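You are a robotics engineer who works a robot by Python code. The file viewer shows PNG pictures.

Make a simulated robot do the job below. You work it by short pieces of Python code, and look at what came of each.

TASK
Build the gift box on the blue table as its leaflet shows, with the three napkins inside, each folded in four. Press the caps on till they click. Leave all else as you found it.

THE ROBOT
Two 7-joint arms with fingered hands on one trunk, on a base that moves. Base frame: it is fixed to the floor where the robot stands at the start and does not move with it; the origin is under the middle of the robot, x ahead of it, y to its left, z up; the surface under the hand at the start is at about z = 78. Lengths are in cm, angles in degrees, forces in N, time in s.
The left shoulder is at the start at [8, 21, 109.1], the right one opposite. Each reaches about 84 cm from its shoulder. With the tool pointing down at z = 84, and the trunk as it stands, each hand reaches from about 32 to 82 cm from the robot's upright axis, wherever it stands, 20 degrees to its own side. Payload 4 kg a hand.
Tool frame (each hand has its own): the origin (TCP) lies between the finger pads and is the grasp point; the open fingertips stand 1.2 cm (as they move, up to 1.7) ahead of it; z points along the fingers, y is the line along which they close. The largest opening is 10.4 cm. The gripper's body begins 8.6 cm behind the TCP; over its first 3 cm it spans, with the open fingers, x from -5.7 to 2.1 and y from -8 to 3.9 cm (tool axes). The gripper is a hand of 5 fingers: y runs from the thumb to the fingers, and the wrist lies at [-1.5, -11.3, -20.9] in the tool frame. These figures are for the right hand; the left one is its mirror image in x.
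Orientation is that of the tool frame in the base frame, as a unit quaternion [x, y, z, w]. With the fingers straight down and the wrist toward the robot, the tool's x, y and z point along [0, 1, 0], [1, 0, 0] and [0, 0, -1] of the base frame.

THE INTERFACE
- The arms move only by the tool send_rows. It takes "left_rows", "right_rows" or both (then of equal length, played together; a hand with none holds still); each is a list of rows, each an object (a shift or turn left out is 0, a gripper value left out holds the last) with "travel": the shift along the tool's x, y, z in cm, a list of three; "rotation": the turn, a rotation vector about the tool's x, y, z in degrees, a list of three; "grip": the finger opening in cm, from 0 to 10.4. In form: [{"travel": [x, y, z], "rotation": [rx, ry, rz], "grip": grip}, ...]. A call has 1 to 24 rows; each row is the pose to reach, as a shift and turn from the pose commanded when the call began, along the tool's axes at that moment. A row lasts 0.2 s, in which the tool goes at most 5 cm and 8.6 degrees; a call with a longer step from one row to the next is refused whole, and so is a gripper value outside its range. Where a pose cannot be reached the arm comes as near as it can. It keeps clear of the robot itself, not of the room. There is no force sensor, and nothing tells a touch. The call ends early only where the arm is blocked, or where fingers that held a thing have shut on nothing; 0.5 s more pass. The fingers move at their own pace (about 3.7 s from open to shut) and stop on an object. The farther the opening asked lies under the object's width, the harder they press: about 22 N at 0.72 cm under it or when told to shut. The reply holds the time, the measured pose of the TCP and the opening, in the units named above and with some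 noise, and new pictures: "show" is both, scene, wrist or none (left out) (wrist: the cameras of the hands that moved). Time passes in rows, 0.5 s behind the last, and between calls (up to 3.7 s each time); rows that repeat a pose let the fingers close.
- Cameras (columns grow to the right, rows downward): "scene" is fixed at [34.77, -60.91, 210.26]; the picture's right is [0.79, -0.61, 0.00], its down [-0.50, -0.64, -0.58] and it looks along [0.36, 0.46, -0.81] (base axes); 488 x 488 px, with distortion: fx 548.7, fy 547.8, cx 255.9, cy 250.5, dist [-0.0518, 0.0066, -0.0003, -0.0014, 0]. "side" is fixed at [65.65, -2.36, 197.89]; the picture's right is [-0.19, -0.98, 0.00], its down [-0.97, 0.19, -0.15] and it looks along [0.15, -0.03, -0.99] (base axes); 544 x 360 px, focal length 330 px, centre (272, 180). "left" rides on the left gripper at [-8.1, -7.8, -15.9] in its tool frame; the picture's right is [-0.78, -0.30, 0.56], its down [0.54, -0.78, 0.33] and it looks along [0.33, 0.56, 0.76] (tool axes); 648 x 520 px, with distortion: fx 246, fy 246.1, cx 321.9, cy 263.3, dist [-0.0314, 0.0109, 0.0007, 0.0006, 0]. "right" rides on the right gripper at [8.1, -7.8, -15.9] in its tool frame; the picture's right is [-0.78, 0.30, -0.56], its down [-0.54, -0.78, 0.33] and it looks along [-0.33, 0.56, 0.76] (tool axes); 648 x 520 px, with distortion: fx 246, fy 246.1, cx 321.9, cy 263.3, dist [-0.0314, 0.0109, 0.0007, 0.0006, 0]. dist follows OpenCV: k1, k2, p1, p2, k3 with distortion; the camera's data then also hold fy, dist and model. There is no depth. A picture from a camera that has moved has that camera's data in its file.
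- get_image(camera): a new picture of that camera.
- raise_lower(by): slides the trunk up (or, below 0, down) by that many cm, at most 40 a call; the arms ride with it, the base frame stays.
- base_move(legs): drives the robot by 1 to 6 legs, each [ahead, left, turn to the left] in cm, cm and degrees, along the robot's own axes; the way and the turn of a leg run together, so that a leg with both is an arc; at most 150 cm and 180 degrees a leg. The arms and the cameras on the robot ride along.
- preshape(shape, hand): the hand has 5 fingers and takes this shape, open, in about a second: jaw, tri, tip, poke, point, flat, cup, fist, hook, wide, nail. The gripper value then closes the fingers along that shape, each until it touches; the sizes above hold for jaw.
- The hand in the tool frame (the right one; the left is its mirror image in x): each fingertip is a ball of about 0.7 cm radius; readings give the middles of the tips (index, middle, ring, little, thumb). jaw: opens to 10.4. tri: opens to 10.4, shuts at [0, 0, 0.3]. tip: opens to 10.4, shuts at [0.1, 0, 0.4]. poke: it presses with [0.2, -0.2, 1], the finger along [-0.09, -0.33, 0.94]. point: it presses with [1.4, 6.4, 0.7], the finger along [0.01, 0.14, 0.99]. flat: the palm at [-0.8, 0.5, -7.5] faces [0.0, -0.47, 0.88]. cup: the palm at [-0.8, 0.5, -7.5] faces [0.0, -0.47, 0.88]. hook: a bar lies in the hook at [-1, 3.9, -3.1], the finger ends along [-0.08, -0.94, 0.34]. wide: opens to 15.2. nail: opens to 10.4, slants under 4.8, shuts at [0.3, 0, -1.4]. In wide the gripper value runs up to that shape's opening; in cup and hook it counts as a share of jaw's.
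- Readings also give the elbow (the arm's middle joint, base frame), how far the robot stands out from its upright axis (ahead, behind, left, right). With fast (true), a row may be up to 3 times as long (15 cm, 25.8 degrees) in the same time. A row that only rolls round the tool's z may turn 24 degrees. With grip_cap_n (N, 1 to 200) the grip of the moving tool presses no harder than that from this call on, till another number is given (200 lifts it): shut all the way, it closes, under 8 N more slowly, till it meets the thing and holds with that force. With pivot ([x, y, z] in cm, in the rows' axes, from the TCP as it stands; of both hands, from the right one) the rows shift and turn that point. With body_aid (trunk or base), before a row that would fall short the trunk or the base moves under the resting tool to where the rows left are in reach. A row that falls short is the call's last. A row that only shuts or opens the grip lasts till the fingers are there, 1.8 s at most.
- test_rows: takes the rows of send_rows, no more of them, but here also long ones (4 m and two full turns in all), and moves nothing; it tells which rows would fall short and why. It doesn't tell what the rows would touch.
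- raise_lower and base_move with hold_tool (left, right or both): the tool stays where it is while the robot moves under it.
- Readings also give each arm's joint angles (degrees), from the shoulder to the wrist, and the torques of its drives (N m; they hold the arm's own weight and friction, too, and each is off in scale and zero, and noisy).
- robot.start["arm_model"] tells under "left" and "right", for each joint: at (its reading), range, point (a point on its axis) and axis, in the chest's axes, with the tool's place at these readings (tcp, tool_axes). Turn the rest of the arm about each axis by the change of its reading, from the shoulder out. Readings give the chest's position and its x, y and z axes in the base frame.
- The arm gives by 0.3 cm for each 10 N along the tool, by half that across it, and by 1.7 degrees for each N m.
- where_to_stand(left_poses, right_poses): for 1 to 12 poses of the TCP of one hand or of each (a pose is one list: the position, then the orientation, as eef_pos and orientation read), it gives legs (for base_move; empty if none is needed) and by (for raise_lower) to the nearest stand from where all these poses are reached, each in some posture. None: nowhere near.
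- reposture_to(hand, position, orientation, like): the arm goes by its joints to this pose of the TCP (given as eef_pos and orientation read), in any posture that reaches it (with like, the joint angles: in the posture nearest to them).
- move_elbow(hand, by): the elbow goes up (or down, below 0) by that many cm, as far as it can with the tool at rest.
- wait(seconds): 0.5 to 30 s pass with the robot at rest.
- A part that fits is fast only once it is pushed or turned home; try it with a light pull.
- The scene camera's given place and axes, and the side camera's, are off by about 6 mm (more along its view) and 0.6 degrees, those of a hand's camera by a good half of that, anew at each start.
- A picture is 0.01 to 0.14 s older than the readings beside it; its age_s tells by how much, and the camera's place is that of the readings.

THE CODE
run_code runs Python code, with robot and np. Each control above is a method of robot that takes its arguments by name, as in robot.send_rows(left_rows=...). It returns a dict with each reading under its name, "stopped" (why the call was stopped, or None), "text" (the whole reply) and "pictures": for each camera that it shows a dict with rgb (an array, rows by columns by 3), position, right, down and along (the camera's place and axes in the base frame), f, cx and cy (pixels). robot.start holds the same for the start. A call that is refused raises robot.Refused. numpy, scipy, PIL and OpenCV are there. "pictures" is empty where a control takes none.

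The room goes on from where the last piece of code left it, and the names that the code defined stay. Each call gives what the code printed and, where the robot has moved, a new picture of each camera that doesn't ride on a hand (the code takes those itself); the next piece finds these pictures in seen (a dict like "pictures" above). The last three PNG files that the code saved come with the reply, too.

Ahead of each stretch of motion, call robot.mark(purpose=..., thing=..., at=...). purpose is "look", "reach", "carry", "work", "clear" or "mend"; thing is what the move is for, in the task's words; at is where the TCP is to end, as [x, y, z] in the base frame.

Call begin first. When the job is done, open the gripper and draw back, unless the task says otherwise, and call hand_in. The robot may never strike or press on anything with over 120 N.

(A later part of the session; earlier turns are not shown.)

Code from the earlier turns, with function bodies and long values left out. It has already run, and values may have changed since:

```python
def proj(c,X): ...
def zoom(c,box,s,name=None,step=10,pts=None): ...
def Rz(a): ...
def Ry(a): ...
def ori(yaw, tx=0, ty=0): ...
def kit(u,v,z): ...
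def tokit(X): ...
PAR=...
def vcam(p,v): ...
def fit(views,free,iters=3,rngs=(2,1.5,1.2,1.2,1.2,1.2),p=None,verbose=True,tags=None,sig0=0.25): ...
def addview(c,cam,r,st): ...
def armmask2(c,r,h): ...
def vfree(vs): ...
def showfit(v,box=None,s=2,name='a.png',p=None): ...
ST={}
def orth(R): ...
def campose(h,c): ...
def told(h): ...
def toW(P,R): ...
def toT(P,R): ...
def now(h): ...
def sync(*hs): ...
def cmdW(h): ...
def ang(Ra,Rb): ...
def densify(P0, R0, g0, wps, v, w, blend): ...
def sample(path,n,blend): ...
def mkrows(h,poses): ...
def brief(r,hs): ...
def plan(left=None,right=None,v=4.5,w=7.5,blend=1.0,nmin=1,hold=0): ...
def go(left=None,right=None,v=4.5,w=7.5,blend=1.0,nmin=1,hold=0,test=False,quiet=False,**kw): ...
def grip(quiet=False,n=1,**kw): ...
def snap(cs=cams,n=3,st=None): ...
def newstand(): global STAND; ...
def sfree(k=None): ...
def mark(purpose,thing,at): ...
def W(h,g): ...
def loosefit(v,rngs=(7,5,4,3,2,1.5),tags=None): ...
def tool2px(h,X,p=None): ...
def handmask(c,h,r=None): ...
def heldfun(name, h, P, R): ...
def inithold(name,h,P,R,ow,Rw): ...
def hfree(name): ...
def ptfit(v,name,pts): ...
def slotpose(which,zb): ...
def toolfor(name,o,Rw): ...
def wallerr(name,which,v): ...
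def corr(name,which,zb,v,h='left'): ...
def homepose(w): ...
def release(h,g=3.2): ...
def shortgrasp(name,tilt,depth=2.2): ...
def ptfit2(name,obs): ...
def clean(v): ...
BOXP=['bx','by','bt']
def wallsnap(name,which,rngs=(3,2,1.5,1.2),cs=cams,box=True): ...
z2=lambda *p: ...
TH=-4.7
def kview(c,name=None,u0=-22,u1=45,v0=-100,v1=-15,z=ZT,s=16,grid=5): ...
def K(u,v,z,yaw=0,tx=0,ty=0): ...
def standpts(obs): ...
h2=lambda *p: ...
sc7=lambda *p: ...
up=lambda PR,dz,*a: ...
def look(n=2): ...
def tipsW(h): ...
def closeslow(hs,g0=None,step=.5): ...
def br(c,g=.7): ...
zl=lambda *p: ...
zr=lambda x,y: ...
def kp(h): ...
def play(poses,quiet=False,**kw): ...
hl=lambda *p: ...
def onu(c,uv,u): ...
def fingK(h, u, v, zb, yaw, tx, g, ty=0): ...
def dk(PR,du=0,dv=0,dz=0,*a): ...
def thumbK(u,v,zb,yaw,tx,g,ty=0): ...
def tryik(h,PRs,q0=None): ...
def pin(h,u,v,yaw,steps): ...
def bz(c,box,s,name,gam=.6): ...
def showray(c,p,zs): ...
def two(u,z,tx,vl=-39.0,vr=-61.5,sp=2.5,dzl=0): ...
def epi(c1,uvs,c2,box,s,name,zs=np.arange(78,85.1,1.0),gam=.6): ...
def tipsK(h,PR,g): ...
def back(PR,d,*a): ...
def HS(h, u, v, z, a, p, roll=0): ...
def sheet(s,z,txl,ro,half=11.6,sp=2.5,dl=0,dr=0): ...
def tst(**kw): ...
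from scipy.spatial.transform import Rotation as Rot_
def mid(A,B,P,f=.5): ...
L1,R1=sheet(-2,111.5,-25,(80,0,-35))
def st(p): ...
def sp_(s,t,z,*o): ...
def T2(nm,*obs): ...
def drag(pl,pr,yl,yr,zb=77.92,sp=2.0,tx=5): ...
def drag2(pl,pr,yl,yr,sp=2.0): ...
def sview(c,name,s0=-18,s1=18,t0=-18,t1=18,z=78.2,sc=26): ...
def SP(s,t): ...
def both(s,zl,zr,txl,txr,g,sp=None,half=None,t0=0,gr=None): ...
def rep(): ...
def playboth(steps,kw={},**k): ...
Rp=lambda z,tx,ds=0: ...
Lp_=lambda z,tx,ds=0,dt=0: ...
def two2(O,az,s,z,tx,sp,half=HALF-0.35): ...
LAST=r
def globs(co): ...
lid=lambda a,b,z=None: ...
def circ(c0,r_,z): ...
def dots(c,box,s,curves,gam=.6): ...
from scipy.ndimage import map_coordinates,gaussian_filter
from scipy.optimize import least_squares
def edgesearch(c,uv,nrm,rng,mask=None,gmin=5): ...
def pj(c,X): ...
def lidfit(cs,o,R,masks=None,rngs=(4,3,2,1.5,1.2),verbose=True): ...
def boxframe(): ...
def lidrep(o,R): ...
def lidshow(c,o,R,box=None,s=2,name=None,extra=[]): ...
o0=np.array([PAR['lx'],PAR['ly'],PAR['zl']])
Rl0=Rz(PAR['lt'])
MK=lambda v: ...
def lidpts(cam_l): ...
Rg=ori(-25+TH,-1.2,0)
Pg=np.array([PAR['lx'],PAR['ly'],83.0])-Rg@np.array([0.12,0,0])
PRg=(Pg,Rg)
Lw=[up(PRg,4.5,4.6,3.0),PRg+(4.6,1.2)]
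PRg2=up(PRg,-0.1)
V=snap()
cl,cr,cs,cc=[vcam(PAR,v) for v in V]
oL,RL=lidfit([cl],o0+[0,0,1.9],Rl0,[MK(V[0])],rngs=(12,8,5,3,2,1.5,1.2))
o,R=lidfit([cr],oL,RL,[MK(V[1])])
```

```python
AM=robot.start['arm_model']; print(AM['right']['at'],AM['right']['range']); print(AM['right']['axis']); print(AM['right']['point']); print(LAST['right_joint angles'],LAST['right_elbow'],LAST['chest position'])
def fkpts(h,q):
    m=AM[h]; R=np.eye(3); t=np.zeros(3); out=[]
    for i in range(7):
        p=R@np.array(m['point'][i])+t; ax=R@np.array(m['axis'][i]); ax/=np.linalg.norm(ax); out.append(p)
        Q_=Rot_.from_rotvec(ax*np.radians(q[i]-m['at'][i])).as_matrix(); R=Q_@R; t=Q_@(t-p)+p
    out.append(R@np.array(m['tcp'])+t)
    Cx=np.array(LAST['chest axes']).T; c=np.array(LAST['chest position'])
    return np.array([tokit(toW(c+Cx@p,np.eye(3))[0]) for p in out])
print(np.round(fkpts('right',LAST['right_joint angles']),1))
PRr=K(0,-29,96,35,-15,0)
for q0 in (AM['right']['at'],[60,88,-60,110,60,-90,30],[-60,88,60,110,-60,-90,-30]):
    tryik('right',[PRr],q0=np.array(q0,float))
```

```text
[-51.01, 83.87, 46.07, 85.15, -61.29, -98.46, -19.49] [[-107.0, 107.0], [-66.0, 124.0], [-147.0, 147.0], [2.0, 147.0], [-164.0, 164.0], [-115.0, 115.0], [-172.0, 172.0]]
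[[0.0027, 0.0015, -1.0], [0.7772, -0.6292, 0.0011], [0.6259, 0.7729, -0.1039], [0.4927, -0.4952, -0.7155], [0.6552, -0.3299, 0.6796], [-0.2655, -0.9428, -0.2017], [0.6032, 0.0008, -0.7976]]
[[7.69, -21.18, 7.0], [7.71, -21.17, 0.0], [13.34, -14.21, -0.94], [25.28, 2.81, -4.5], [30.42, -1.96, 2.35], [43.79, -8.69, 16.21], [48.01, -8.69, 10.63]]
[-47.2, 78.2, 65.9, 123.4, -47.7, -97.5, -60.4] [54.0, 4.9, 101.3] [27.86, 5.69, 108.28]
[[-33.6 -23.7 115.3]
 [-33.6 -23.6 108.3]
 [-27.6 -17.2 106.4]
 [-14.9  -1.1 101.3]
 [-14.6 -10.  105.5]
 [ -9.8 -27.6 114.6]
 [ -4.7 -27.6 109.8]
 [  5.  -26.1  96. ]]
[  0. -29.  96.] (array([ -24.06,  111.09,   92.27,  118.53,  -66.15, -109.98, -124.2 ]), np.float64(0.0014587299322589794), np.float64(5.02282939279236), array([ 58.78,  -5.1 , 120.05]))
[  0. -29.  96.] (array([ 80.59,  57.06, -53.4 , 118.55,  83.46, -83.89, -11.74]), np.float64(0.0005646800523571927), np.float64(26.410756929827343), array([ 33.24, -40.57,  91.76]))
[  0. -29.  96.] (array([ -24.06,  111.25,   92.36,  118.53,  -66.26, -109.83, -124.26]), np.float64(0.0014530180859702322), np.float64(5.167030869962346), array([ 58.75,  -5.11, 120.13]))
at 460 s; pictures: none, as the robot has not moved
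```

```python
import inspect
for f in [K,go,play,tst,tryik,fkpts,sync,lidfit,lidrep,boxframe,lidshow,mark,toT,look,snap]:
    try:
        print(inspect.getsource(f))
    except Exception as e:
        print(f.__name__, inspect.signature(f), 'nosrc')
rep()
```

```text
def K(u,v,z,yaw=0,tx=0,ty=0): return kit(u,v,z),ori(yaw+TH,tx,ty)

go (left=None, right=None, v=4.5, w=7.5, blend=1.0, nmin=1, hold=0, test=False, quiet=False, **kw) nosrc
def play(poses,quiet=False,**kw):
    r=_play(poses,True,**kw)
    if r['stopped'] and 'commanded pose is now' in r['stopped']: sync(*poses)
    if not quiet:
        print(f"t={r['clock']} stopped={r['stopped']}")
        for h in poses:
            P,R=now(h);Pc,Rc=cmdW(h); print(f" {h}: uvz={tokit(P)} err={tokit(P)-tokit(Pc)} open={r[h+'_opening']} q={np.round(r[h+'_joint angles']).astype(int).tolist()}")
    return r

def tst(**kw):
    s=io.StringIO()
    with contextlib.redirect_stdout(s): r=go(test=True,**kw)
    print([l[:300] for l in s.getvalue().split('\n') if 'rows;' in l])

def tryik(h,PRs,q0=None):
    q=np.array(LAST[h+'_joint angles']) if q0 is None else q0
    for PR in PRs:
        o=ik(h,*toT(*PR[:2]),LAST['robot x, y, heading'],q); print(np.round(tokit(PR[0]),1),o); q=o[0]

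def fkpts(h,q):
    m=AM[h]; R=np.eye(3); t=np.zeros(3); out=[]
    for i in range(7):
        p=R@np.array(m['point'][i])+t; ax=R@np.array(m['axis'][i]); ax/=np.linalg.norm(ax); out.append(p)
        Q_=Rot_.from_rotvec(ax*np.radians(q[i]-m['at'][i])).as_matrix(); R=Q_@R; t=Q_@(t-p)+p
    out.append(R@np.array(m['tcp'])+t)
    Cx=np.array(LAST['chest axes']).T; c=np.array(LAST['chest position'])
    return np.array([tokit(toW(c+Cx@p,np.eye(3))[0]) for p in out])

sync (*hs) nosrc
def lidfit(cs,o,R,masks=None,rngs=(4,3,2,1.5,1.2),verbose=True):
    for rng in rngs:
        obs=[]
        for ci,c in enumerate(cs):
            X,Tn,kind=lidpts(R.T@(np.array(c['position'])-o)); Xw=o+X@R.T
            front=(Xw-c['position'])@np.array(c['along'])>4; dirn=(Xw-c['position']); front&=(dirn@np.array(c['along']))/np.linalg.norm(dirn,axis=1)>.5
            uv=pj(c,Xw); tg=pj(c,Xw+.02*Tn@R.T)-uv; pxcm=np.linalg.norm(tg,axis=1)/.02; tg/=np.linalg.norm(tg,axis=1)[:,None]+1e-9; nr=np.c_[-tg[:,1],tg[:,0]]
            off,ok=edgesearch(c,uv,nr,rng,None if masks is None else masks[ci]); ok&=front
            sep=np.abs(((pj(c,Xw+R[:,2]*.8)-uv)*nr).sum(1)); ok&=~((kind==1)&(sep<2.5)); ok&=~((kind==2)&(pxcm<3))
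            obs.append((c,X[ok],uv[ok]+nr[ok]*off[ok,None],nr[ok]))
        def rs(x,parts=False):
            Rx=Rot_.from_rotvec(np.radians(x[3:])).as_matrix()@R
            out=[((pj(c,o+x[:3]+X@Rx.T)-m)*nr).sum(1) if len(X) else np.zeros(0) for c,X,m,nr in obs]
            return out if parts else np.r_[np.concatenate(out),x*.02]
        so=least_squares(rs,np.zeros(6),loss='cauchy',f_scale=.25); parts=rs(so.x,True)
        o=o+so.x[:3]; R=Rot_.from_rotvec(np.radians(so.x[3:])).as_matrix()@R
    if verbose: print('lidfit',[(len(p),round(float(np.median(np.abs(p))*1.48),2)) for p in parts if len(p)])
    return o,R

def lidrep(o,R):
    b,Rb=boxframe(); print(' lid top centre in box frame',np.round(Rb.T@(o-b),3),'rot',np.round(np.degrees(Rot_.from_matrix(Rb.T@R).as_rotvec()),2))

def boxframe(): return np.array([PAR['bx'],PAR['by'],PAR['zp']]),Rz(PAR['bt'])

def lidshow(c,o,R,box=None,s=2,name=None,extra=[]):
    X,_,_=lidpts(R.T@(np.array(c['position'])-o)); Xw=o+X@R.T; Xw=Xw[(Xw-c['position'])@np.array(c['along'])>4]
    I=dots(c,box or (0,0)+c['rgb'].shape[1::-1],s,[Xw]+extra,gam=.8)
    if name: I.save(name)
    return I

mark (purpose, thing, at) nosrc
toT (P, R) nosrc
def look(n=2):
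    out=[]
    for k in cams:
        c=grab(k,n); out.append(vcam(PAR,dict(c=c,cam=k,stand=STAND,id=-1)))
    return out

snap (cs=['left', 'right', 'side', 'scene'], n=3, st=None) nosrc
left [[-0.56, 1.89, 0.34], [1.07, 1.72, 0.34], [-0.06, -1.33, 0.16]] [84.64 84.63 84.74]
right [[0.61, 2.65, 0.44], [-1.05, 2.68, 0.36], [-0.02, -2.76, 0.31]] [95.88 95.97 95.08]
at 460 s; pictures: none, as the robot has not moved
```

```python
print({k:v for k,v in LAST.items() if k not in ('pictures','text')})
q0=np.array(LAST['right_joint angles']); q1=np.array([80.6,57.1,-53.4,118.6,83.5,-83.9,-11.7])
np.set_printoptions(suppress=True,precision=1,linewidth=160)
for s in np.linspace(0,1,11):
    p=fkpts('right',q0+(q1-q0)*s); print(round(s,1),'elbow',p[3],'wrist',p[5],'tcp',p[7])
print('left',fkpts('left',np.array(LAST['left_joint angles'])))
np.set_printoptions(precision=2)
CL,CR,CS,CC=look(2)
from PIL import Image
Image.fromarray(CC['rgb'].astype(np.uint8)).resize((976,976)).save('a.png')
Image.fromarray(CS['rgb'].astype(np.uint8)).resize((1088,720)).save('b.png')
Image.fromarray(CL['rgb'].astype(np.uint8)).resize((1296,1040)).save('c.png')
```

```text
{'stopped': None, 'clock': 460.3, 'left_eef_pos': [96.2, 1.19, 85.11], 'left_orientation': [0.866, 0.499, 0.005, 0.011], 'left_opening': 2.15, 'left_shape': 'jaw', 'left_fingertips': [[-0.56, 1.89, 0.34], [1.07, 1.72, 0.34], [2.84, 1.44, -0.02], [4.26, 1.67, -1.18], [-0.06, -1.33, 0.16]], 'left_joint angles': [11.8, 82.8, -81.2, 52.7, 67.6, -55.4, 18.6], 'left_joint torques': [-0.44, 22.74, 5.81, 1.13, -0.28, 1.03, 0.14], 'left_elbow': [66.7, 31.2, 104.2], 'right_eef_pos': [72.11, -21.73, 95.87], 'right_orientation': [0.735, 0.672, 0.058, 0.064], 'right_opening': 3.77, 'right_shape': 'jaw', 'right_fingertips': [[0.61, 2.65, 0.44],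 [-1.05, 2.68, 0.36], [-2.8, 2.64, -0.08], [-4.33, 2.8, -1.17], [-0.02, -2.76, 0.31]], 'right_joint angles': [-47.2, 78.2, 65.9, 123.4, -47.7, -97.5, -60.4], 'right_joint torques': [0.75, 9.31, -4.91, -1.5, 1.0, 0.79, 0.1], 'right_elbow': [54.0, 4.9, 101.3], "left joints allow a turn about the tool's z of": [50.0, -80.0], 'trunk travel left (down, up)': [-45.8, 38.2], 'robot x, y, heading': [27.23, 5.77, -5.2], 'stands out': [75.0, 27.0, 36.0, 30.0], 'chest position': [27.86, 5.69, 108.28], 'chest axes': [[0.9957, -0.0927, -0.0036], [0.0927, 0.9957, -0.0003], [0.0036, 0.0, 1.0]]}
0.0 elbow [-14.9  -1.1 101.3] wrist [ -9.8 -27.6 114.6] tcp [  5.  -26.1  96. ]
0.1 elbow [-10.6  -6.1  99.9] wrist [-11.3 -30.2 118. ] tcp [  8.5 -32.  104.8]
0.2 elbow [ -7.6 -12.1  98.5] wrist [-13.  -31.6 120.7] tcp [  9.3 -35.8 113.3]
0.3 elbow [ -6.1 -18.5  97.3] wrist [-14.3 -32.1 122.8] tcp [  9.  -36.9 120.1]
0.4 elbow [ -6.1 -25.1  96.1] wrist [-14.9 -32.1 124. ] tcp [  8.7 -35.8 123.9]
0.5 elbow [ -7.7 -31.3  95. ] wrist [-14.7 -32.  124.2] tcp [  9.1 -33.6 124.2]
0.6 elbow [-10.7 -37.   94. ] wrist [-14.  -32.3 123.5] tcp [  9.7 -31.6 121.1]
0.7 elbow [-14.9 -41.7  93.1] wrist [-12.9 -33.2 121.9] tcp [  9.8 -30.5 115.2]
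0.8 elbow [-19.9 -45.2  92.3] wrist [-12.  -34.8 119.4] tcp [  8.4 -30.2 108. ]
0.9 elbow [-25.5 -47.3  91.6] wrist [-11.6 -37.1 116.2] tcp [  5.2 -29.9 100.8]
1.0 elbow [-31.3 -48.1  90.9] wrist [-12.  -39.7 112.4] tcp [  0.5 -29.1  95.1]
left [[-33.3  18.3 115.3]
 [-33.3  18.3 108.3]
 [-24.6  20.1 107.2]
 [ -4.6  26.2 104.2]
 [  1.4  18.5 105. ]
 [ 16.9   5.3 105.9]
 [ 20.9   3.4 100.4]
 [ 27.1  -1.2  85.3]]
at 460 s; pictures: a.png, b.png, c.png
```

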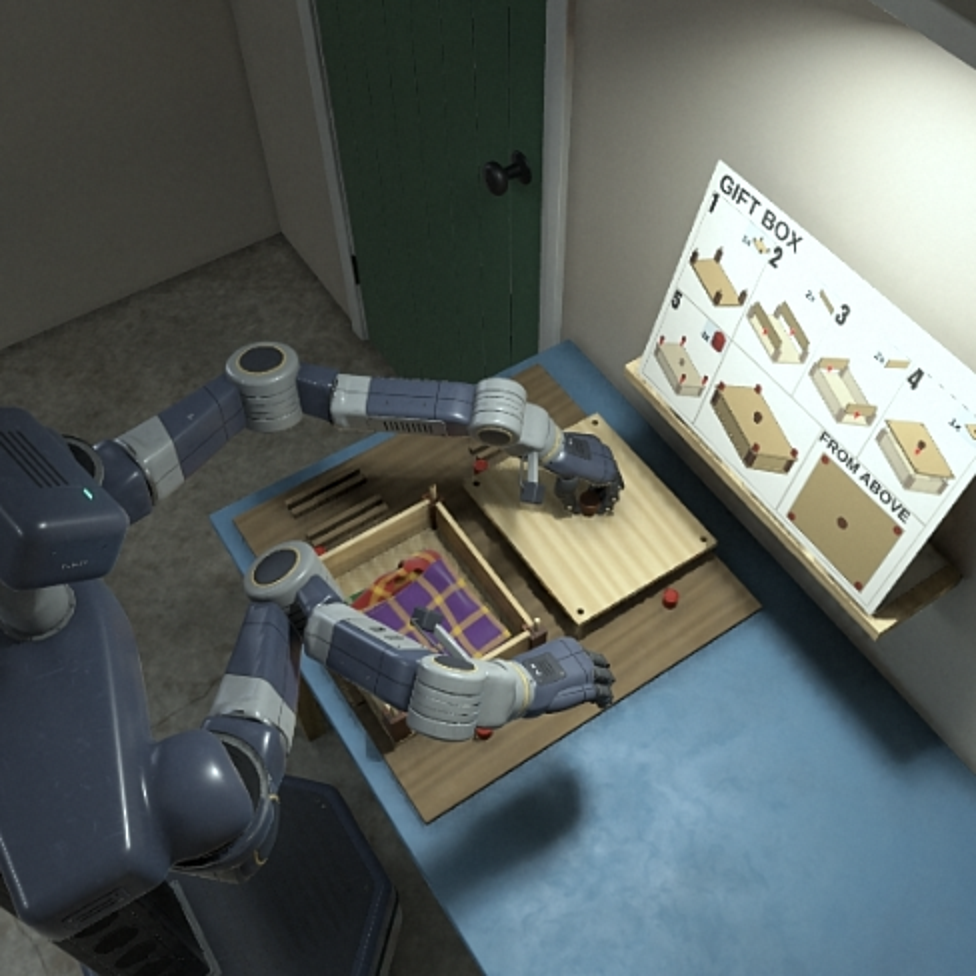

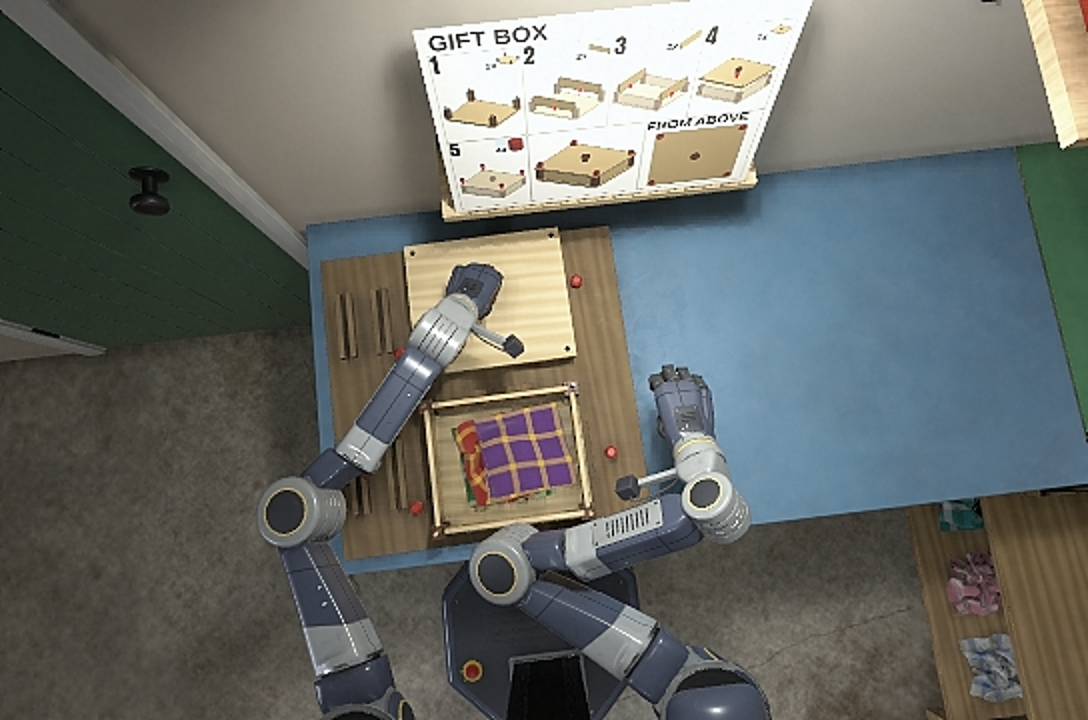

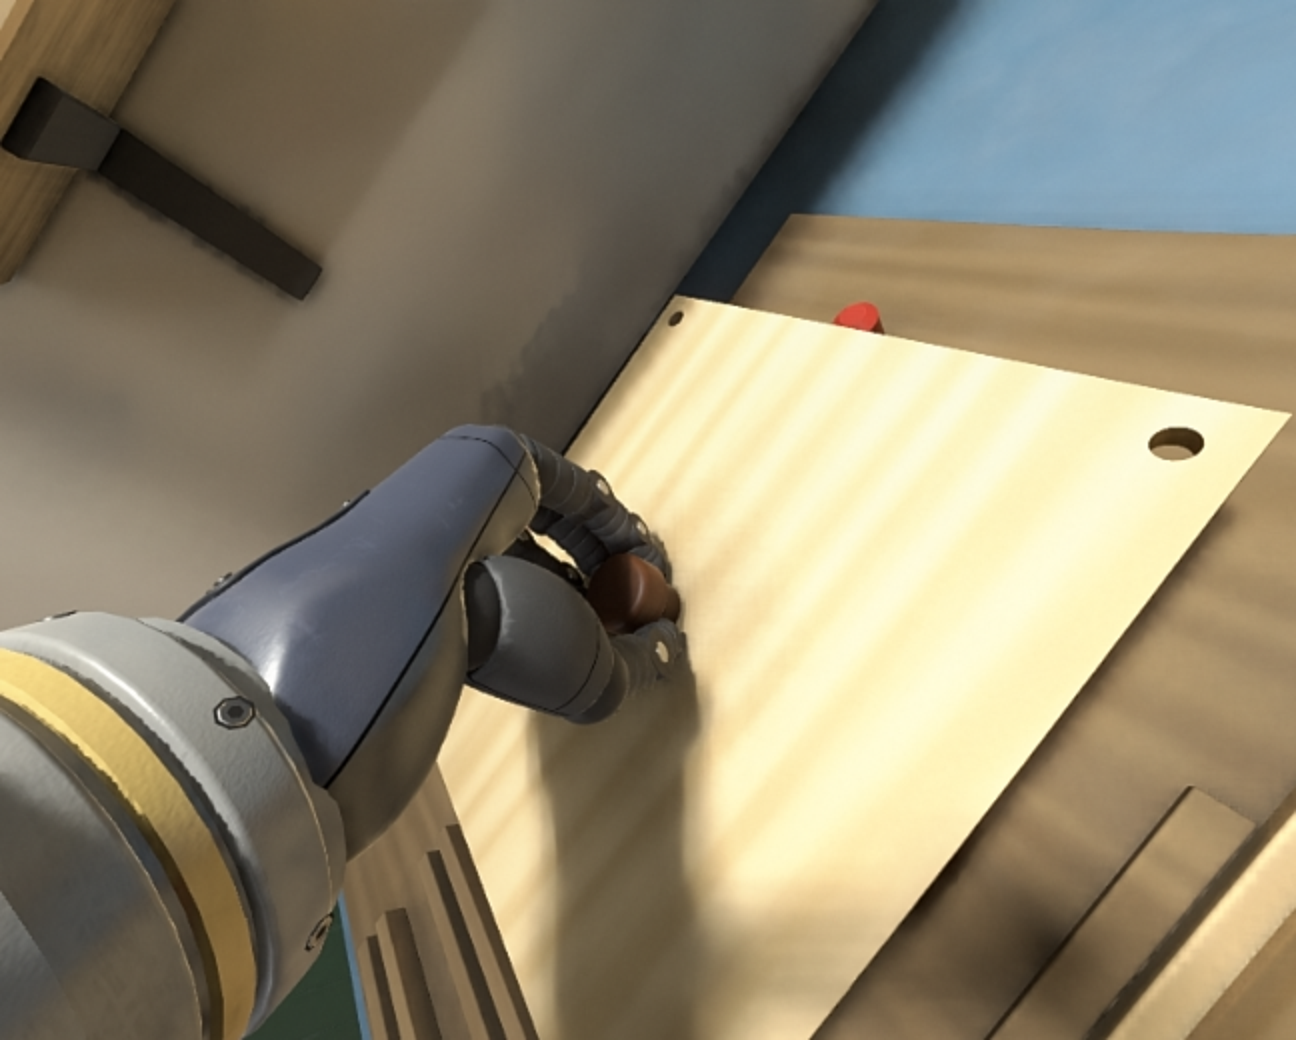

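```python
print(AM['right']['range'])
def fkfull(h,q):
    m=AM[h]; R=np.eye(3); t=np.zeros(3); out=[]
    for i in range(7):
        p=R@np.array(m['point'][i])+t; ax=R@np.array(m['axis'][i]); ax/=np.linalg.norm(ax); out.append(p)
        Q_=Rot_.from_rotvec(ax*np.radians(q[i]-m['at'][i])).as_matrix(); R=Q_@R; t=Q_@(t-p)+p
    out.append(R@np.array(m['tcp'])+t)
    Cx=np.array(LAST['chest axes']).T; c=np.array(LAST['chest position'])
    return np.array([c+Cx@p for p in out]), Cx@R@np.array(m['tool_axes']).T
Pt,Rt=fkfull('right',q0); print(Pt[-1],Rt, Rot_.from_quat(LAST['right_orientation']).as_matrix())
```

```text
[[-107.0, 107.0], [-66.0, 124.0], [-147.0, 147.0], [2.0, 147.0], [-164.0, 164.0], [-115.0, 115.0], [-172.0, 172.0]]
[ 71.83 -21.86  95.97] [[ 0.09  0.98  0.17]
 [ 1.   -0.09 -0.01]
 [ 0.    0.17 -0.98]] [[ 0.09  0.98  0.17]
 [ 1.   -0.09 -0.02]
 [-0.    0.17 -0.99]]
at 460 s; pictures: none, as the robot has not moved
```

```python
rg=np.array(AM['right']['range'])
def ikel(h,PR,q0,elb=None,w=0.05):
    P,R=toT(*PR[:2]); rg=np.array(AM[h]['range']); mid_=rg.mean(1); half=(rg[:,1]-rg[:,0])/2
    def f(q):
        p,T=fkfull(h,q)
        e=np.r_[p[-1]-P,Rot_.from_matrix(T@R.T).as_rotvec()*30,0.1*((q-mid_)/half)**3,0.0005*(q-q0)]
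        if elb is not None: e=np.r_[e,w*(tokit(toW(p[3],np.eye(3))[0])-elb)]
        return e
    s=least_squares(f,np.clip(q0,rg[:,0]+1,rg[:,1]-1),bounds=(rg[:,0],rg[:,1]))
    return s.x,np.linalg.norm(f(s.x)[:6]),np.minimum(s.x-rg[:,0],rg[:,1]-s.x).min()
def segd(p,a,b):
    t=np.clip((p-a)@(b-a)/((b-a)@(b-a)+1e-9),0,1); return np.linalg.norm(p-(a+t*(b-a)))
def pathinfo(qa,qb):
    pts=np.array([fkpts('right',qa+(qb-qa)*s) for s in np.linspace(0,1,21)])
    dev=max(segd(p[7],pts[0,7],pts[-1,7]) for p in pts)
    post=min(np.linalg.norm(p[3]-np.array([-10.6,-13.6,89.2])) for p in pts)
    return round(dev,1),round(post,1),round(pts[:,3,2].min(),1),pts[-1,3]
for (u,v,z,yaw,tx) in [(0,-29,96,35,-15),(3,-29,98,35,-15),(6,-29,98,40,-15),(10,-29,98,50,-15),(6,-29,102,40,-25),(3,-30,104,35,-25),(10,-31,100,50,-25),(14,-29,98,60,-15)]:
  for elb in [None,np.array([-15,-42,90])]:
    q,e,mg=ikel('right',K(u,v,z,yaw,tx,0),q1,elb,0.02)
    print((u,v,z,yaw,tx),np.round(q).astype(int),round(e,2),round(mg),pathinfo(q0,q))
```

```text
(0, -29, 96, 35, -15) [ 81  59 -52 119  85 -84 -10] 0.0 26 (np.float64(30.4), np.float64(9.9), np.float64(91.5), array([-31.31, -48.53,  91.53]))
(0, -29, 96, 35, -15) [  51   43  -16  119   68 -111  -17] 0.01 4 (np.float64(18.3), np.float64(6.7), np.float64(84.8), array([-22.26, -38.73,  84.84]))
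(3, -29, 98, 35, -15) [ 76  66 -53 113  87 -81  -9] 0.0 31 (np.float64(30.3), np.float64(10.7), np.float64(94.8), array([-28.91, -50.14,  94.82]))
(3, -29, 98, 35, -15) [  49   49  -18  113   67 -109  -15] 0.0 6 (np.float64(18.1), np.float64(7.6), np.float64(87.1), array([-20.08, -40.24,  87.12]))
(6, -29, 98, 40, -15) [ 72  69 -54 105  90 -79 -16] 0.0 35 (np.float64(30.4), np.float64(10.9), np.float64(96.2), array([-26.69, -50.3 ,  96.15]))
(6, -29, 98, 40, -15) [  48   52  -21  105   69 -105  -21] 0.0 10 (np.float64(18.1), np.float64(8.0), np.float64(88.4), array([-18.98, -40.83,  88.36]))
(10, -29, 98, 50, -15) [ 64  73 -54  90  97 -79 -31] 0.0 36 (np.float64(29.8), np.float64(11.3), np.float64(98.1), array([-22.93, -49.87,  98.1 ]))
(10, -29, 98, 50, -15) [  45   58  -23   90   74 -102  -32] 0.0 13 (np.float64(18.2), np.float64(8.8), np.float64(90.8), array([-16.79, -41.45,  90.79]))
(6, -29, 102, 40, -25) [ 71  64 -45 106  92 -79 -18] 0.0 36 (np.float64(25.2), np.float64(10.3), np.float64(93.8), array([-26.61, -49.06,  93.77]))
(6, -29, 102, 40, -25) [  47   52  -14  106   74 -102  -21] 0.0 13 (np.float64(15.1), np.float64(8.0), np.float64(88.3), array([-18.68, -40.44,  88.26]))
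(3, -30, 104, 35, -25) [ 75  65 -41 112  92 -82 -10] 0.0 32 (np.float64(24.1), np.float64(10.6), np.float64(94.1), array([-28.22, -49.63,  94.1 ]))
(3, -30, 104, 35, -25) [  47   54   -8  112   73 -108  -14] 0.0 7 (np.float64(14.0), np.float64(8.2), np.float64(88.8), array([-18.13, -40.61,  88.82]))
(10, -31, 100, 50, -25) [ 66  66 -47  89 100 -80 -37] 0.0 35 (np.float64(25.5), np.float64(10.6), np.float64(94.9), array([-24.14, -48.91,  94.95]))
(10, -31, 100, 50, -25) [  46   55  -15   89   79 -101  -37] 0.0 14 (np.float64(15.5), np.float64(8.5), np.float64(89.6), array([-17.59, -41.02,  89.64]))
(14, -29, 98, 60, -15) [ 55  77 -54  73 104 -84 -46] 0.0 31 (np.float64(28.9), np.float64(11.8), np.float64(99.7), array([-18.51, -48.39, 100.2 ]))
(14, -29, 98, 60, -15) [  40   65  -24   73   79 -102  -45] 0.0 13 (np.float64(18.7), np.float64(9.9), np.float64(94.0), array([-14.04, -41.54,  94.04]))
at 460 s; pictures: none, as the robot has not moved
```

```python
mark('carry','lid',kit(27.3,-0.9,92.4))
r=robot.raise_lower(by=7.5); LAST=r; print(r['stopped'],r['chest position'],r['left_opening'])
sync('left','right'); rep(); print(kp('left'),kp('right'))
q0=np.array(LAST['right_joint angles'])
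for (u,v,z,yaw,tx) in [(0,-29,98,35,-15),(3,-29,98,35,-15),(6,-29,98,40,-15),(10,-29,98,50,-15),(6,-27,96,45,-15)]:
  for elb in [None,np.array([-20,-42,97])]:
    q,e,mg=ikel('right',K(u,v,z,yaw,tx,0),q1,elb,0.02)
    print((u,v,z,yaw,tx),np.round(q).astype(int),round(e,2),round(mg),pathinfo(q0,q))
CL,CR,CS,CC=look(2)
Image.fromarray(CL['rgb'].astype(np.uint8)).resize((972,780)).save('c.png')
```

```text
None [27.91, 5.69, 115.81] 2.04
left [[-0.56, 1.89, 0.34], [1.07, 1.72, 0.34], [-0.06, -1.33, 0.16]] [92.02 92.01 92.12]
right [[0.61, 2.65, 0.44], [-1.05, 2.68, 0.36], [-0.02, -2.76, 0.31]] [103.31 103.4  102.51]
[27.35 -0.95 92.31] [  5.35 -25.78 103.29]
(0, -29, 98, 35, -15) [ 82  43 -55 120  75 -87 -20] 0.0 25 (np.float64(26.2), np.float64(15.0), np.float64(93.2), array([-32.61, -43.48,  93.21]))
(0, -29, 98, 35, -15) [ 69  35 -38 120  68 -98 -24] 0.01 17 (np.float64(21.0), np.float64(13.2), np.float64(90.2), array([-29.13, -38.83,  90.22]))
(3, -29, 98, 35, -15) [ 79  48 -57 115  75 -82 -19] 0.0 28 (np.float64(27.5), np.float64(15.5), np.float64(95.0), array([-31.02, -45.19,  94.97]))
(3, -29, 98, 35, -15) [ 66  39 -40 115  67 -94 -23] 0.01 21 (np.float64(22.0), np.float64(13.6), np.float64(91.4), array([-27.8 , -40.27,  91.4 ]))
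(6, -29, 98, 40, -15) [ 74  54 -59 106  80 -77 -24] 0.0 33 (np.float64(28.9), np.float64(16.2), np.float64(97.4), array([-28.89, -46.94,  97.35]))
(6, -29, 98, 40, -15) [ 62  43 -40 106  70 -91 -28] 0.0 24 (np.float64(22.5), np.float64(14.0), np.float64(92.9), array([-25.6 , -41.42,  92.87]))
(10, -29, 98, 50, -15) [ 67  61 -59  91  91 -76 -37] 0.0 39 (np.float64(30.0), np.float64(17.0), np.float64(100.5), array([-24.97, -48.1 , 100.53]))
(10, -29, 98, 50, -15) [ 55  50 -38  91  76 -91 -39] 0.0 24 (np.float64(23.1), np.float64(14.8), np.float64(95.4), array([-21.91, -42.43,  95.38]))
(6, -27, 96, 45, -15) [ 73  52 -62 105  81 -76 -29] 0.0 34 (np.float64(28.3), np.float64(15.8), np.float64(96.6), array([-28.63, -46.25,  96.58]))
(6, -27, 96, 45, -15) [ 64  43 -47 105  73 -87 -31] 0.0 28 (np.float64(23.2), np.float64(14.1), np.float64(92.8), array([-26.46, -41.74,  92.84]))
at 462 s; pictures: scene, side, c.png
```

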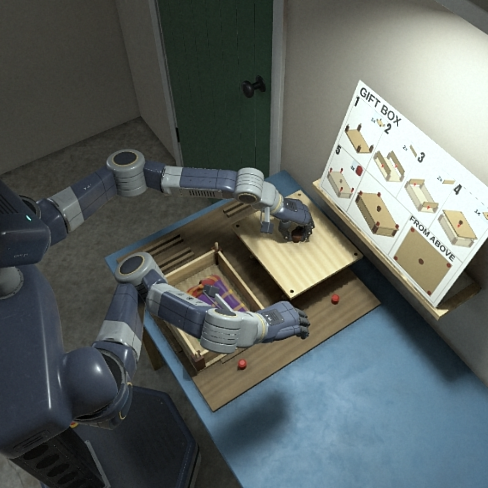

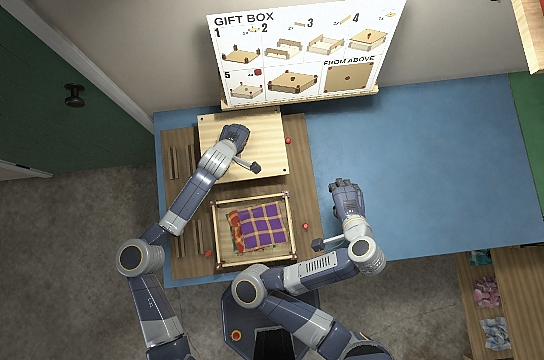

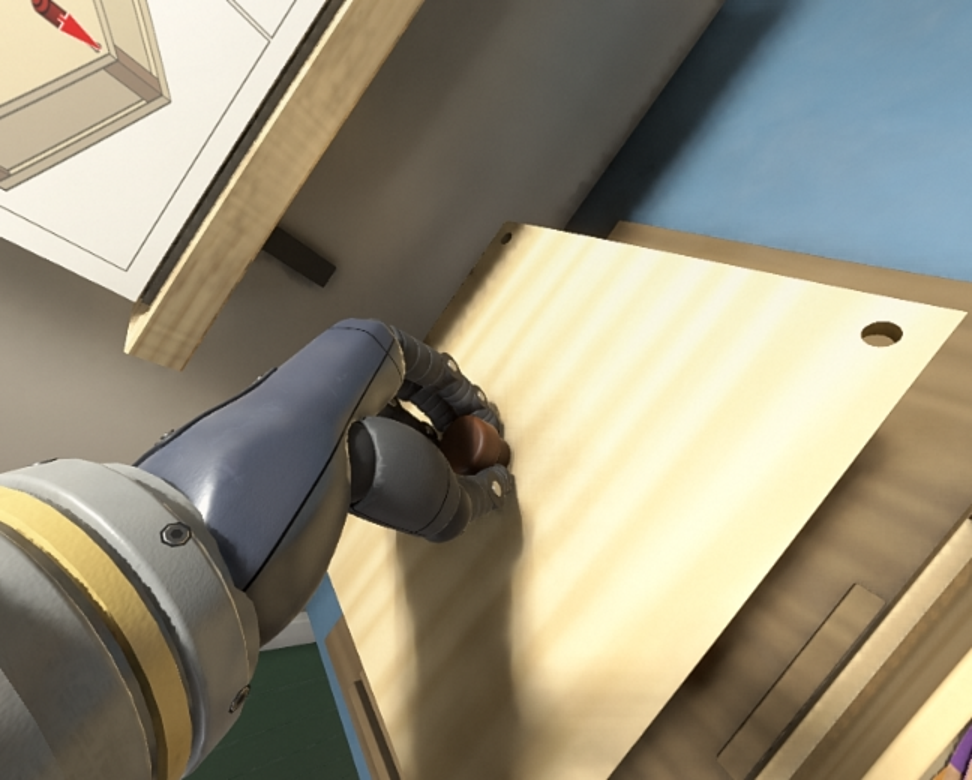

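```python
b,Rb=boxframe()
PINS={n:b+Rb@np.array([su*10.5,sv*12.5,2.7]) for n,su,sv in [('NL',-1,1),('FL',1,1),('NR',-1,-1),('FR',1,-1)]}
def camat(h,PR,c0=None):
    c0=c0 or (CR if h=='right' else CL); P0,R0=now(h); P,R=PR[:2]; D=R@R0.T
    c=dict(c0); c['position']=P+D@(np.array(c0['position'])-P0)
    for k in ('right','down','along'): c[k]=D@np.array(c0[k])
    return c
for (u,v,z,yaw,tx) in [(3,-29,98,35,-15),(3,-27,96,45,-5),(0,-27,95,60,0),(3,-26,95,60,0),(3,-26,95,75,0)]:
    PR=K(u,v,z,yaw,tx,0); c=camat('right',PR)
    print((u,v,z,yaw,tx),tokit(c['position']),{n:np.round(pj(c,X[None])[0]).tolist() for n,X in PINS.items()})
    for elb in [np.array([-12,-38,92]),np.array([-5,-38,92])]:
        q,e,mg=ikel('right',PR,q1,elb,0.02); print('   ',np.round(q).astype(int),round(e,2),round(mg),pathinfo(q0,q))
```

```text
(3, -29, 98, 35, -15) [-11.54 -29.56 111.09] {'NL': [-178.0, -47.0], 'FL': [160.0, 80.0], 'NR': [-4.0, 236.0], 'FR': [246.0, 210.0]}
    [  37   32   -5  115   54 -109  -32] 0.01 6 (np.float64(13.6), np.float64(10.3), np.float64(89.2), array([-22.56, -32.34,  89.18]))
    [  23   32   12  115   47 -115  -37] 0.01 0 (np.float64(10.2), np.float64(9.0), np.float64(89.3), array([-20.27, -28.91,  89.32]))
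(3, -27, 96, 45, -5) [ -9.48 -28.33 111.01] {'NL': [6.0, -35.0], 'FL': [233.0, 63.0], 'NR': [64.0, 204.0], 'FR': [292.0, 203.0]}
    [  40   37  -18  109   55 -112  -32] 0.0 3 (np.float64(14.8), np.float64(11.6), np.float64(90.7), array([-21.44, -34.91,  90.67]))
    [  34   36  -10  109   51 -115  -35] 0.01 0 (np.float64(13.0), np.float64(10.8), np.float64(90.3), array([-20.5 , -32.97,  90.35]))
(0, -27, 95, 60, 0) [-11.04 -30.35 110.81] {'NL': [180.0, 3.0], 'FL': [320.0, 84.0], 'NR': [168.0, 170.0], 'FR': [345.0, 211.0]}
    [  49   41  -30  107   66 -115  -39] 0.0 0 (np.float64(16.6), np.float64(12.9), np.float64(91.9), array([-22.46, -38.21,  91.92]))
    [  49   41  -30  107   66 -115  -39] 0.01 0 (np.float64(16.6), np.float64(12.9), np.float64(91.9), array([-22.46, -38.21,  91.93]))
(3, -26, 95, 60, 0) [ -8.04 -29.35 110.81] {'NL': [149.0, -11.0], 'FL': [305.0, 80.0], 'NR': [125.0, 170.0], 'FR': [329.0, 214.0]}
    [  40   42  -24  102   60 -115  -41] 0.0 0 (np.float64(15.5), np.float64(12.4), np.float64(92.2), array([-19.82, -36.27,  92.19]))
    [  40   42  -24  102   60 -115  -41] 0.01 0 (np.float64(15.5), np.float64(12.4), np.float64(92.2), array([-19.82, -36.27,  92.19]))
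(3, -26, 95, 75, 0) [ -6.8  -32.1  110.81] {'NL': [238.0, 32.0], 'FL': [352.0, 118.0], 'NR': [177.0, 154.0], 'FR': [349.0, 233.0]}
    [  44   47  -31   95   71 -115  -51] 0.0 0 (np.float64(17.6), np.float64(13.7), np.float64(94.2), array([-19.19, -38.87,  94.18]))
    [  44   47  -31   95   71 -115  -51] 0.01 0 (np.float64(17.6), np.float64(13.7), np.float64(94.2), array([-19.19, -38.87,  94.18]))
at 462 s; pictures: none, as the robot has not moved
```

```python
PRr=K(1,-27,96,48,-7,0)
q,e,mg=ikel('right',PRr,q1,np.array([-25,-41,93]),0.02); print(np.round(q),e,mg,pathinfo(q0,q))
Pt,Rt=toT(*PRr)
mark('clear','lid (right elbow out of its way)',PRr[0])
try:
    r=robot.reposture_to(hand='right',position=[float(x) for x in Pt],orientation=[float(x) for x in Rot_.from_matrix(Rt).as_quat()],like=[float(x) for x in q])
    LAST=r; print(r['stopped'],r['clock'],r['right_joint angles'],r['chest position'],r['left_opening']); sync('right'); print(kp('right'),kp('left'))
except robot.Refused as e: print('refused',e)
```

```text
[  63.   42.  -43.  112.   71. -100.  -28.] 0.0007615914476270073 14.70991690683907 (np.float64(21.2), np.float64(13.9), np.float64(92.5), array([-26.37, -41.24,  92.49]))
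None 467.8 [79.9, 62.2, -69.7, 112.3, 87.3, -77.4, -23.7] [27.84, 5.56, 115.77] 2.0
[  1.03 -26.94  96.01] [27.35 -0.95 92.31]
at 468 s; pictures: scene, side
```

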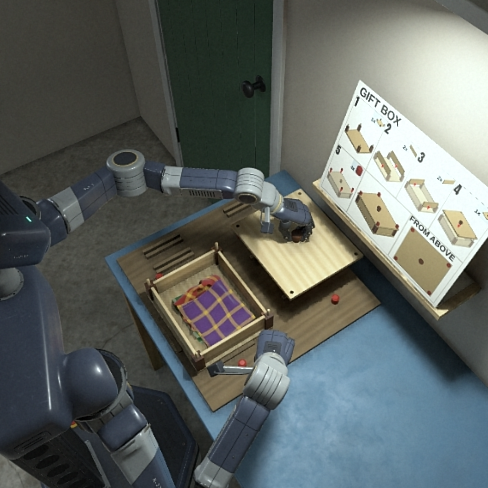

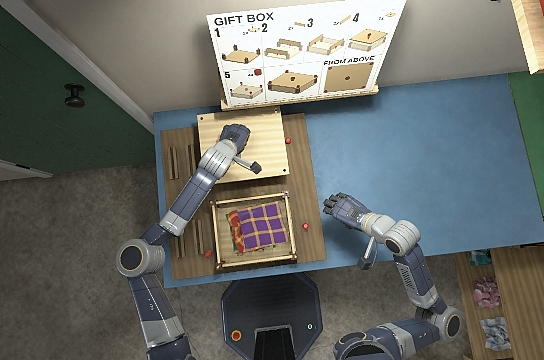

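```python
print(ST); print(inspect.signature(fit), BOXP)
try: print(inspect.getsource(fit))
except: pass
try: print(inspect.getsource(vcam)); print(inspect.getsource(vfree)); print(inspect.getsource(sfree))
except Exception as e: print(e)
V=snap(); cl,cr,cs,cc=[vcam(PAR,v) for v in V]
ST['lid']='held'
showfit(V[1],(0,0,648,520),2,'a.png')
o0=oL+np.array([0,0,7.42])
o1,R1=lidfit([cl],o0,RL,[MK(V[0])]); lidrep(o1,R1)
o2,R2=lidfit([cr],o0,RL,[MK(V[1])]); lidrep(o2,R2)
lidshow(cl,o1,R1,name='b.png');
```

```text
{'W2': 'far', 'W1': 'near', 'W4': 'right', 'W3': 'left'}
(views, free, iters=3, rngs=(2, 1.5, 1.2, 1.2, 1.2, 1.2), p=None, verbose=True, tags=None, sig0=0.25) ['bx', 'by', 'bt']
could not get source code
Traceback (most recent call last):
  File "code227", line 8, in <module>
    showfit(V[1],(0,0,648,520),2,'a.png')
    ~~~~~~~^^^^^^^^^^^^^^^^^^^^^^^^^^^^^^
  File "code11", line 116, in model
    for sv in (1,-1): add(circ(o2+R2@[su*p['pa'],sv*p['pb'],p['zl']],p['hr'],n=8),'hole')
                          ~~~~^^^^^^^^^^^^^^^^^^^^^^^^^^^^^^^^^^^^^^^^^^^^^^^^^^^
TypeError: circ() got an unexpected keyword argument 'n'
at 468 s; pictures: none, as the robot has not moved
```

```python
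V=snap(); cl,cr,cs,cc=[vcam(PAR,v) for v in V]
print(V[1].keys(), V[1]['st'])
showfit(V[1],(0,0,648,520),2,'a.png')
o0=oL+np.array([0,0,7.42])
o1,R1=lidfit([cl],o0,RL,[MK(V[0])]); lidrep(o1,R1)
o2,R2=lidfit([cr],o0,RL,[MK(V[1])]); lidrep(o2,R2)
lidshow(cl,o1,R1,name='b.png');
print({k:round(PAR[k],2) for k in BOXP}, sfree(), vfree(V[:2]))
```

```text
dict_keys(['c', 'cam', 'stand', 'st', 'id', 'r', 'mask']) {'W2': 'far', 'W1': 'near', 'W4': 'right', 'W3': 'left', 'lid': 'held'}
lidfit [(184, 0.14)]
 lid top centre in box frame [27.94 -0.26  4.93] rot [0.9  0.34 0.08]
lidfit [(230, 0.31)]
 lid top centre in box frame [29.09  0.93  4.08] rot [2.55 1.63 2.58]
{'bx': np.float64(68.67), 'by': np.float64(3.53), 'bt': np.float64(-4.04)} ['s3x', 's3y', 's3t'] ['v114_0', 'v114_1', 'v114_2', 'v114_3', 'v114_4', 'v114_5', 'v115_0', 'v115_1', 'v115_2', 'v115_3', 'v115_4', 'v115_5']
at 468 s; pictures: a.png, b.png
```

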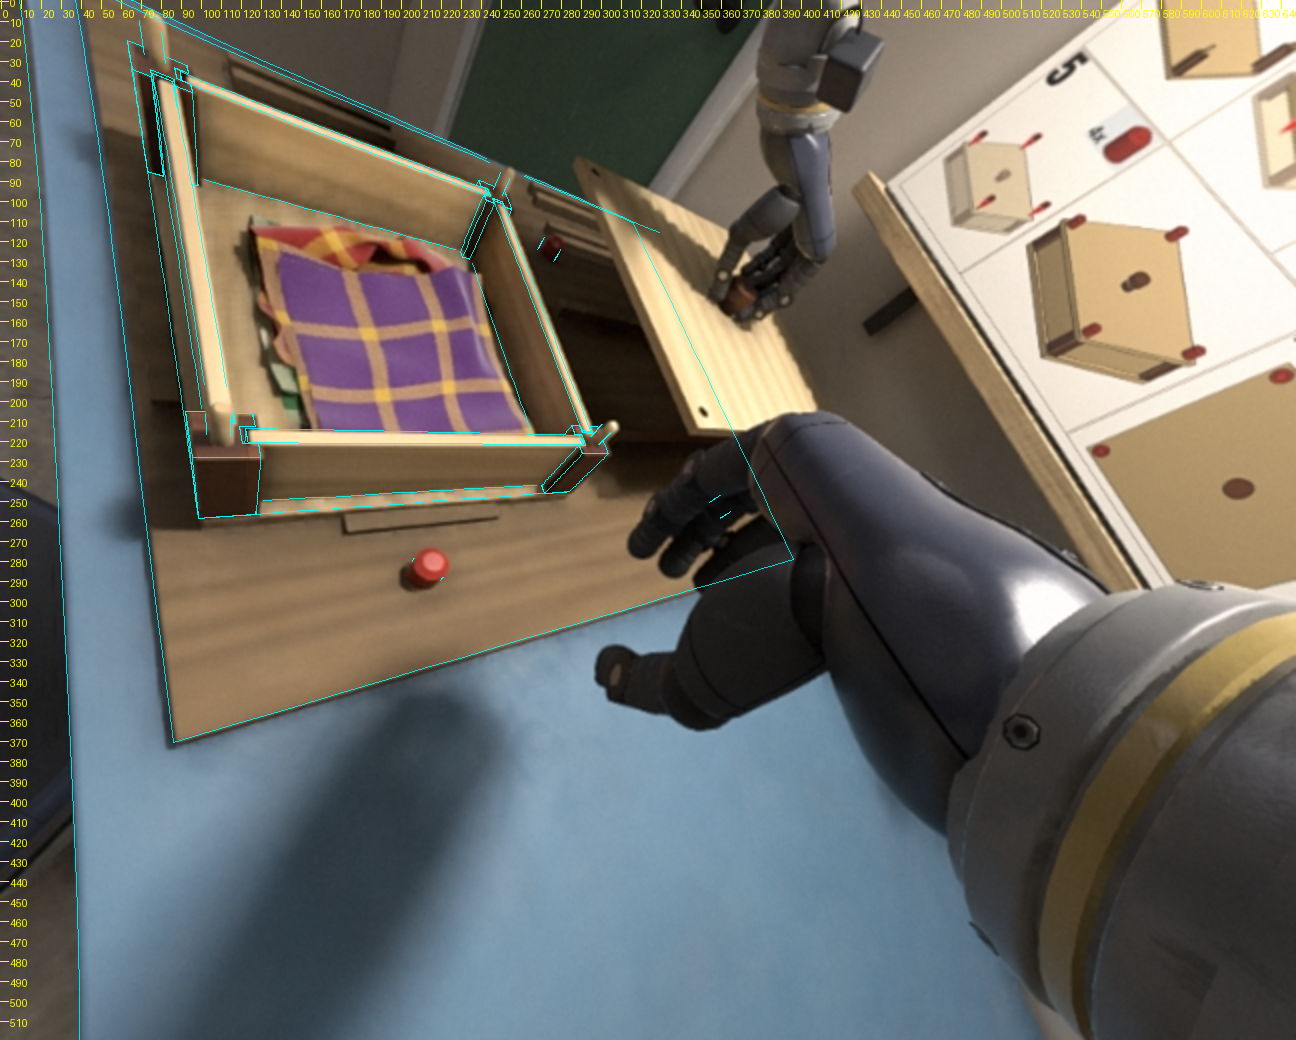

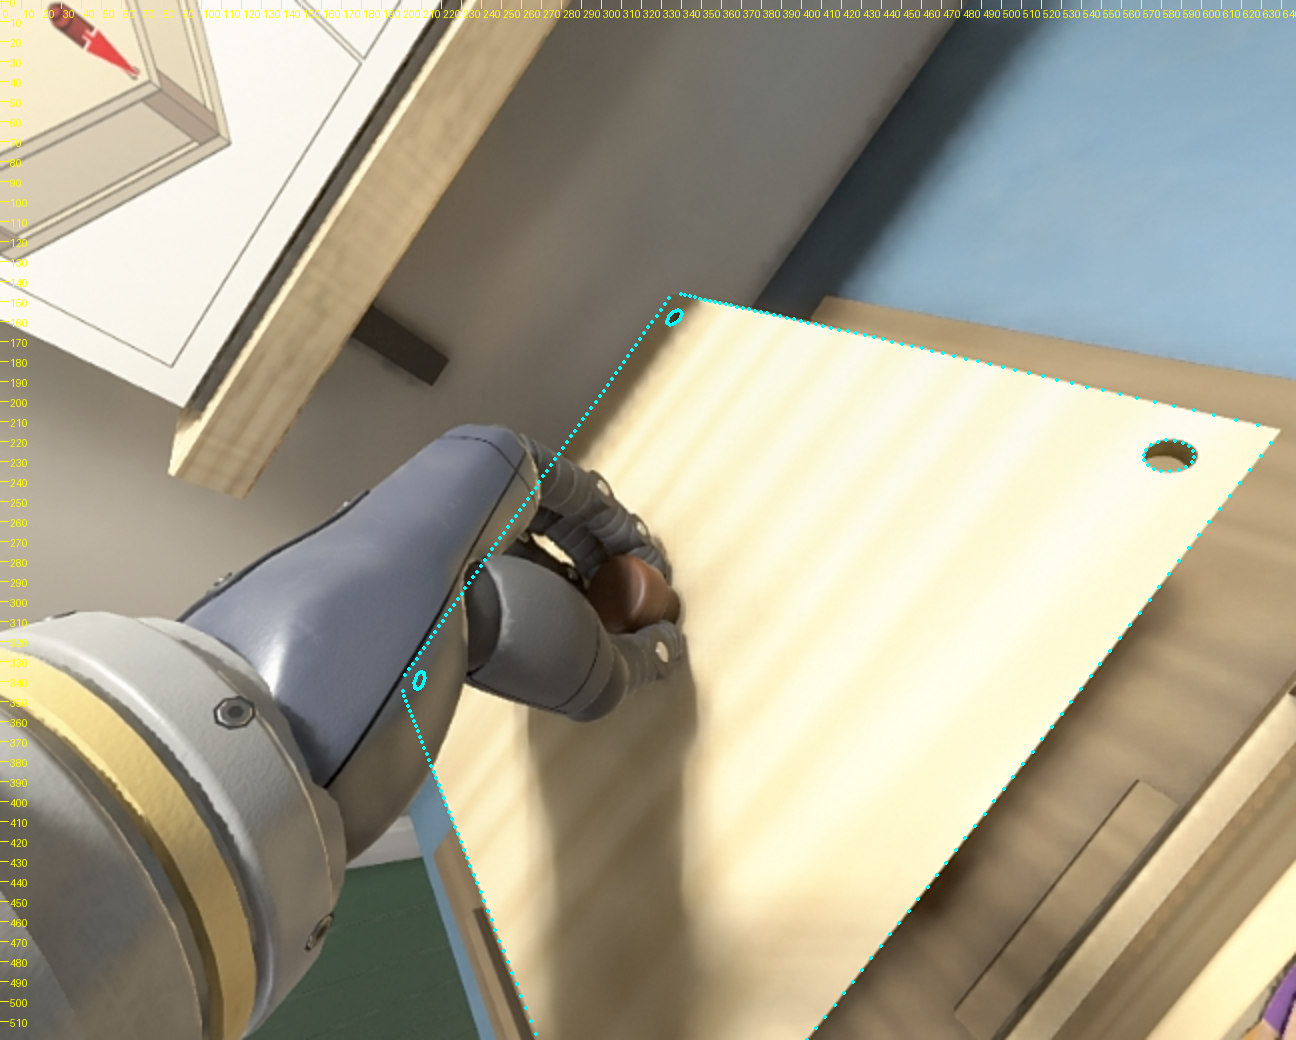

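```python
old={k:PAR[k] for k in BOXP}
fit(V,BOXP+vfree(V[:2]),3)
print({k:(round(float(old[k]),3),round(float(PAR[k]),3)) for k in BOXP}); print([round(float(PAR[k]),2) for k in vfree(V[:2])])
CL=look(3)[0]
o1,R1=lidfit([CL],o1,R1,[MK(V[0])]); lidrep(o1,R1)
def lidgoal(o,R,dz,du=0,dv=0):
    b,Rb=boxframe(); P,Rh=now('left'); Pc,Rc=cmdW('left')
    D=Rb@R.T; og=b+Rb@np.array([du,dv,dz])
    return og+D@(Pc-o), D@Rc
Pg,Rg=lidgoal(o1,R1,4.7); print(tokit(Pg))
tst(left=[(Pg,Rg)])
tryik('left',[(Pg,Rg)])
```

```text
left114:460/0.14 right115:1800/0.31 side116:602/0.18 scene117:842/0.14
bx=68.64(0.01), by=3.52(0.01), bt=-4.02(0.03)
{'bx': (68.673, 68.644), 'by': (3.532, 3.516), 'bt': (-4.043, -4.023)}
[-0.01, 0.04, -0.01, 0.06, 0.05, -0.02, -0.02, 0.1, -0.02, -0.02, 0.12, 0.19]
lidfit [(183, 0.15)]
 lid top centre in box frame [27.97 -0.25  4.93] rot [0.9  0.33 0.06]
[-0.63 -1.02 92.08]
['7 rows; every row is in reach']
[-0.6 -1.  92.1] (array([ 31.02,  88.38, -80.67, 119.78,  58.77, -80.55,  64.45]), np.float64(0.00046706359071952607), np.float64(27.222823539762516), array([ 62.93,  40.65, 108.08]))
at 468 s; pictures: scene, side
```

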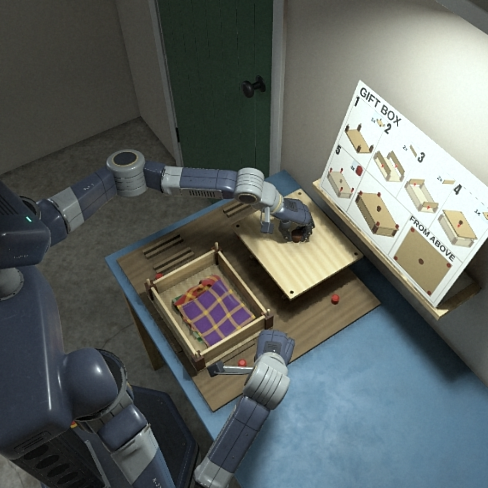

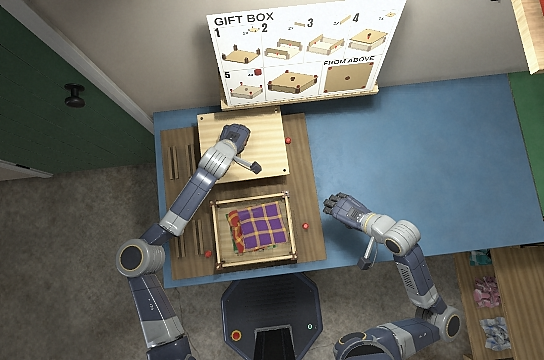

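```python
mark('carry','lid',Pg)
Pc,Rc=cmdW('left')
def lerp(A,B,s,dz=0):
    R=Rot_.from_rotvec(Rot_.from_matrix(B[1]@A[1].T).as_rotvec()*s).as_matrix()@A[1]
    return A[0]+(B[0]-A[0])*s+np.array([0,0,dz]),R
n=16; rows=[]
for i in range(1,n+1):
    t=i/n; s=t*t*(3-2*t); P,R=lerp((Pc,Rc),(Pg,Rg),s,1.0*np.sin(np.pi*t)**1.0 if i<n else 0); rows.append(toT(P,R)+(0,))
r=play({'left':rows},grip_cap_n=16)
V=snap(); cl,cr,cs,cc=[vcam(PAR,v) for v in V]
b,Rb=boxframe()
o1,R1=lidfit([cl],b+np.array([0,0,4.7]),Rb,[MK(V[0])],rngs=(6,4,3,2,1.5,1.2)); lidrep(o1,R1)
o2,R2=lidfit([cr],o1,R1,[MK(V[1])],rngs=(2,1.5,1.2)); lidrep(o2,R2)
lidshow(cl,o1,R1,name='b.png'); lidshow(cr,o1,R1,(0,0,400,330),4,name='a.png',extra=[np.array([X-[0,0,z] for X in PINS.values() for z in (0,1,2)])]);
```

```text
t=471.2 stopped=None
 left: uvz=[-0.72 -1.11 92.16] err=[-0.09 -0.09  0.08] open=2.07 q=[32, 79, -91, 121, 45, -78, 67]
lidfit [(195, 0.14)]
 lid top centre in box frame [-0.07  0.02  4.68] rot [ 0.16  0.58 -0.07]
lidfit [(239, 0.24)]
 lid top centre in box frame [ 0.07 -0.09  4.76] rot [-0.09  0.6  -0.33]
at 471 s; pictures: scene, side, b.png, a.png
```

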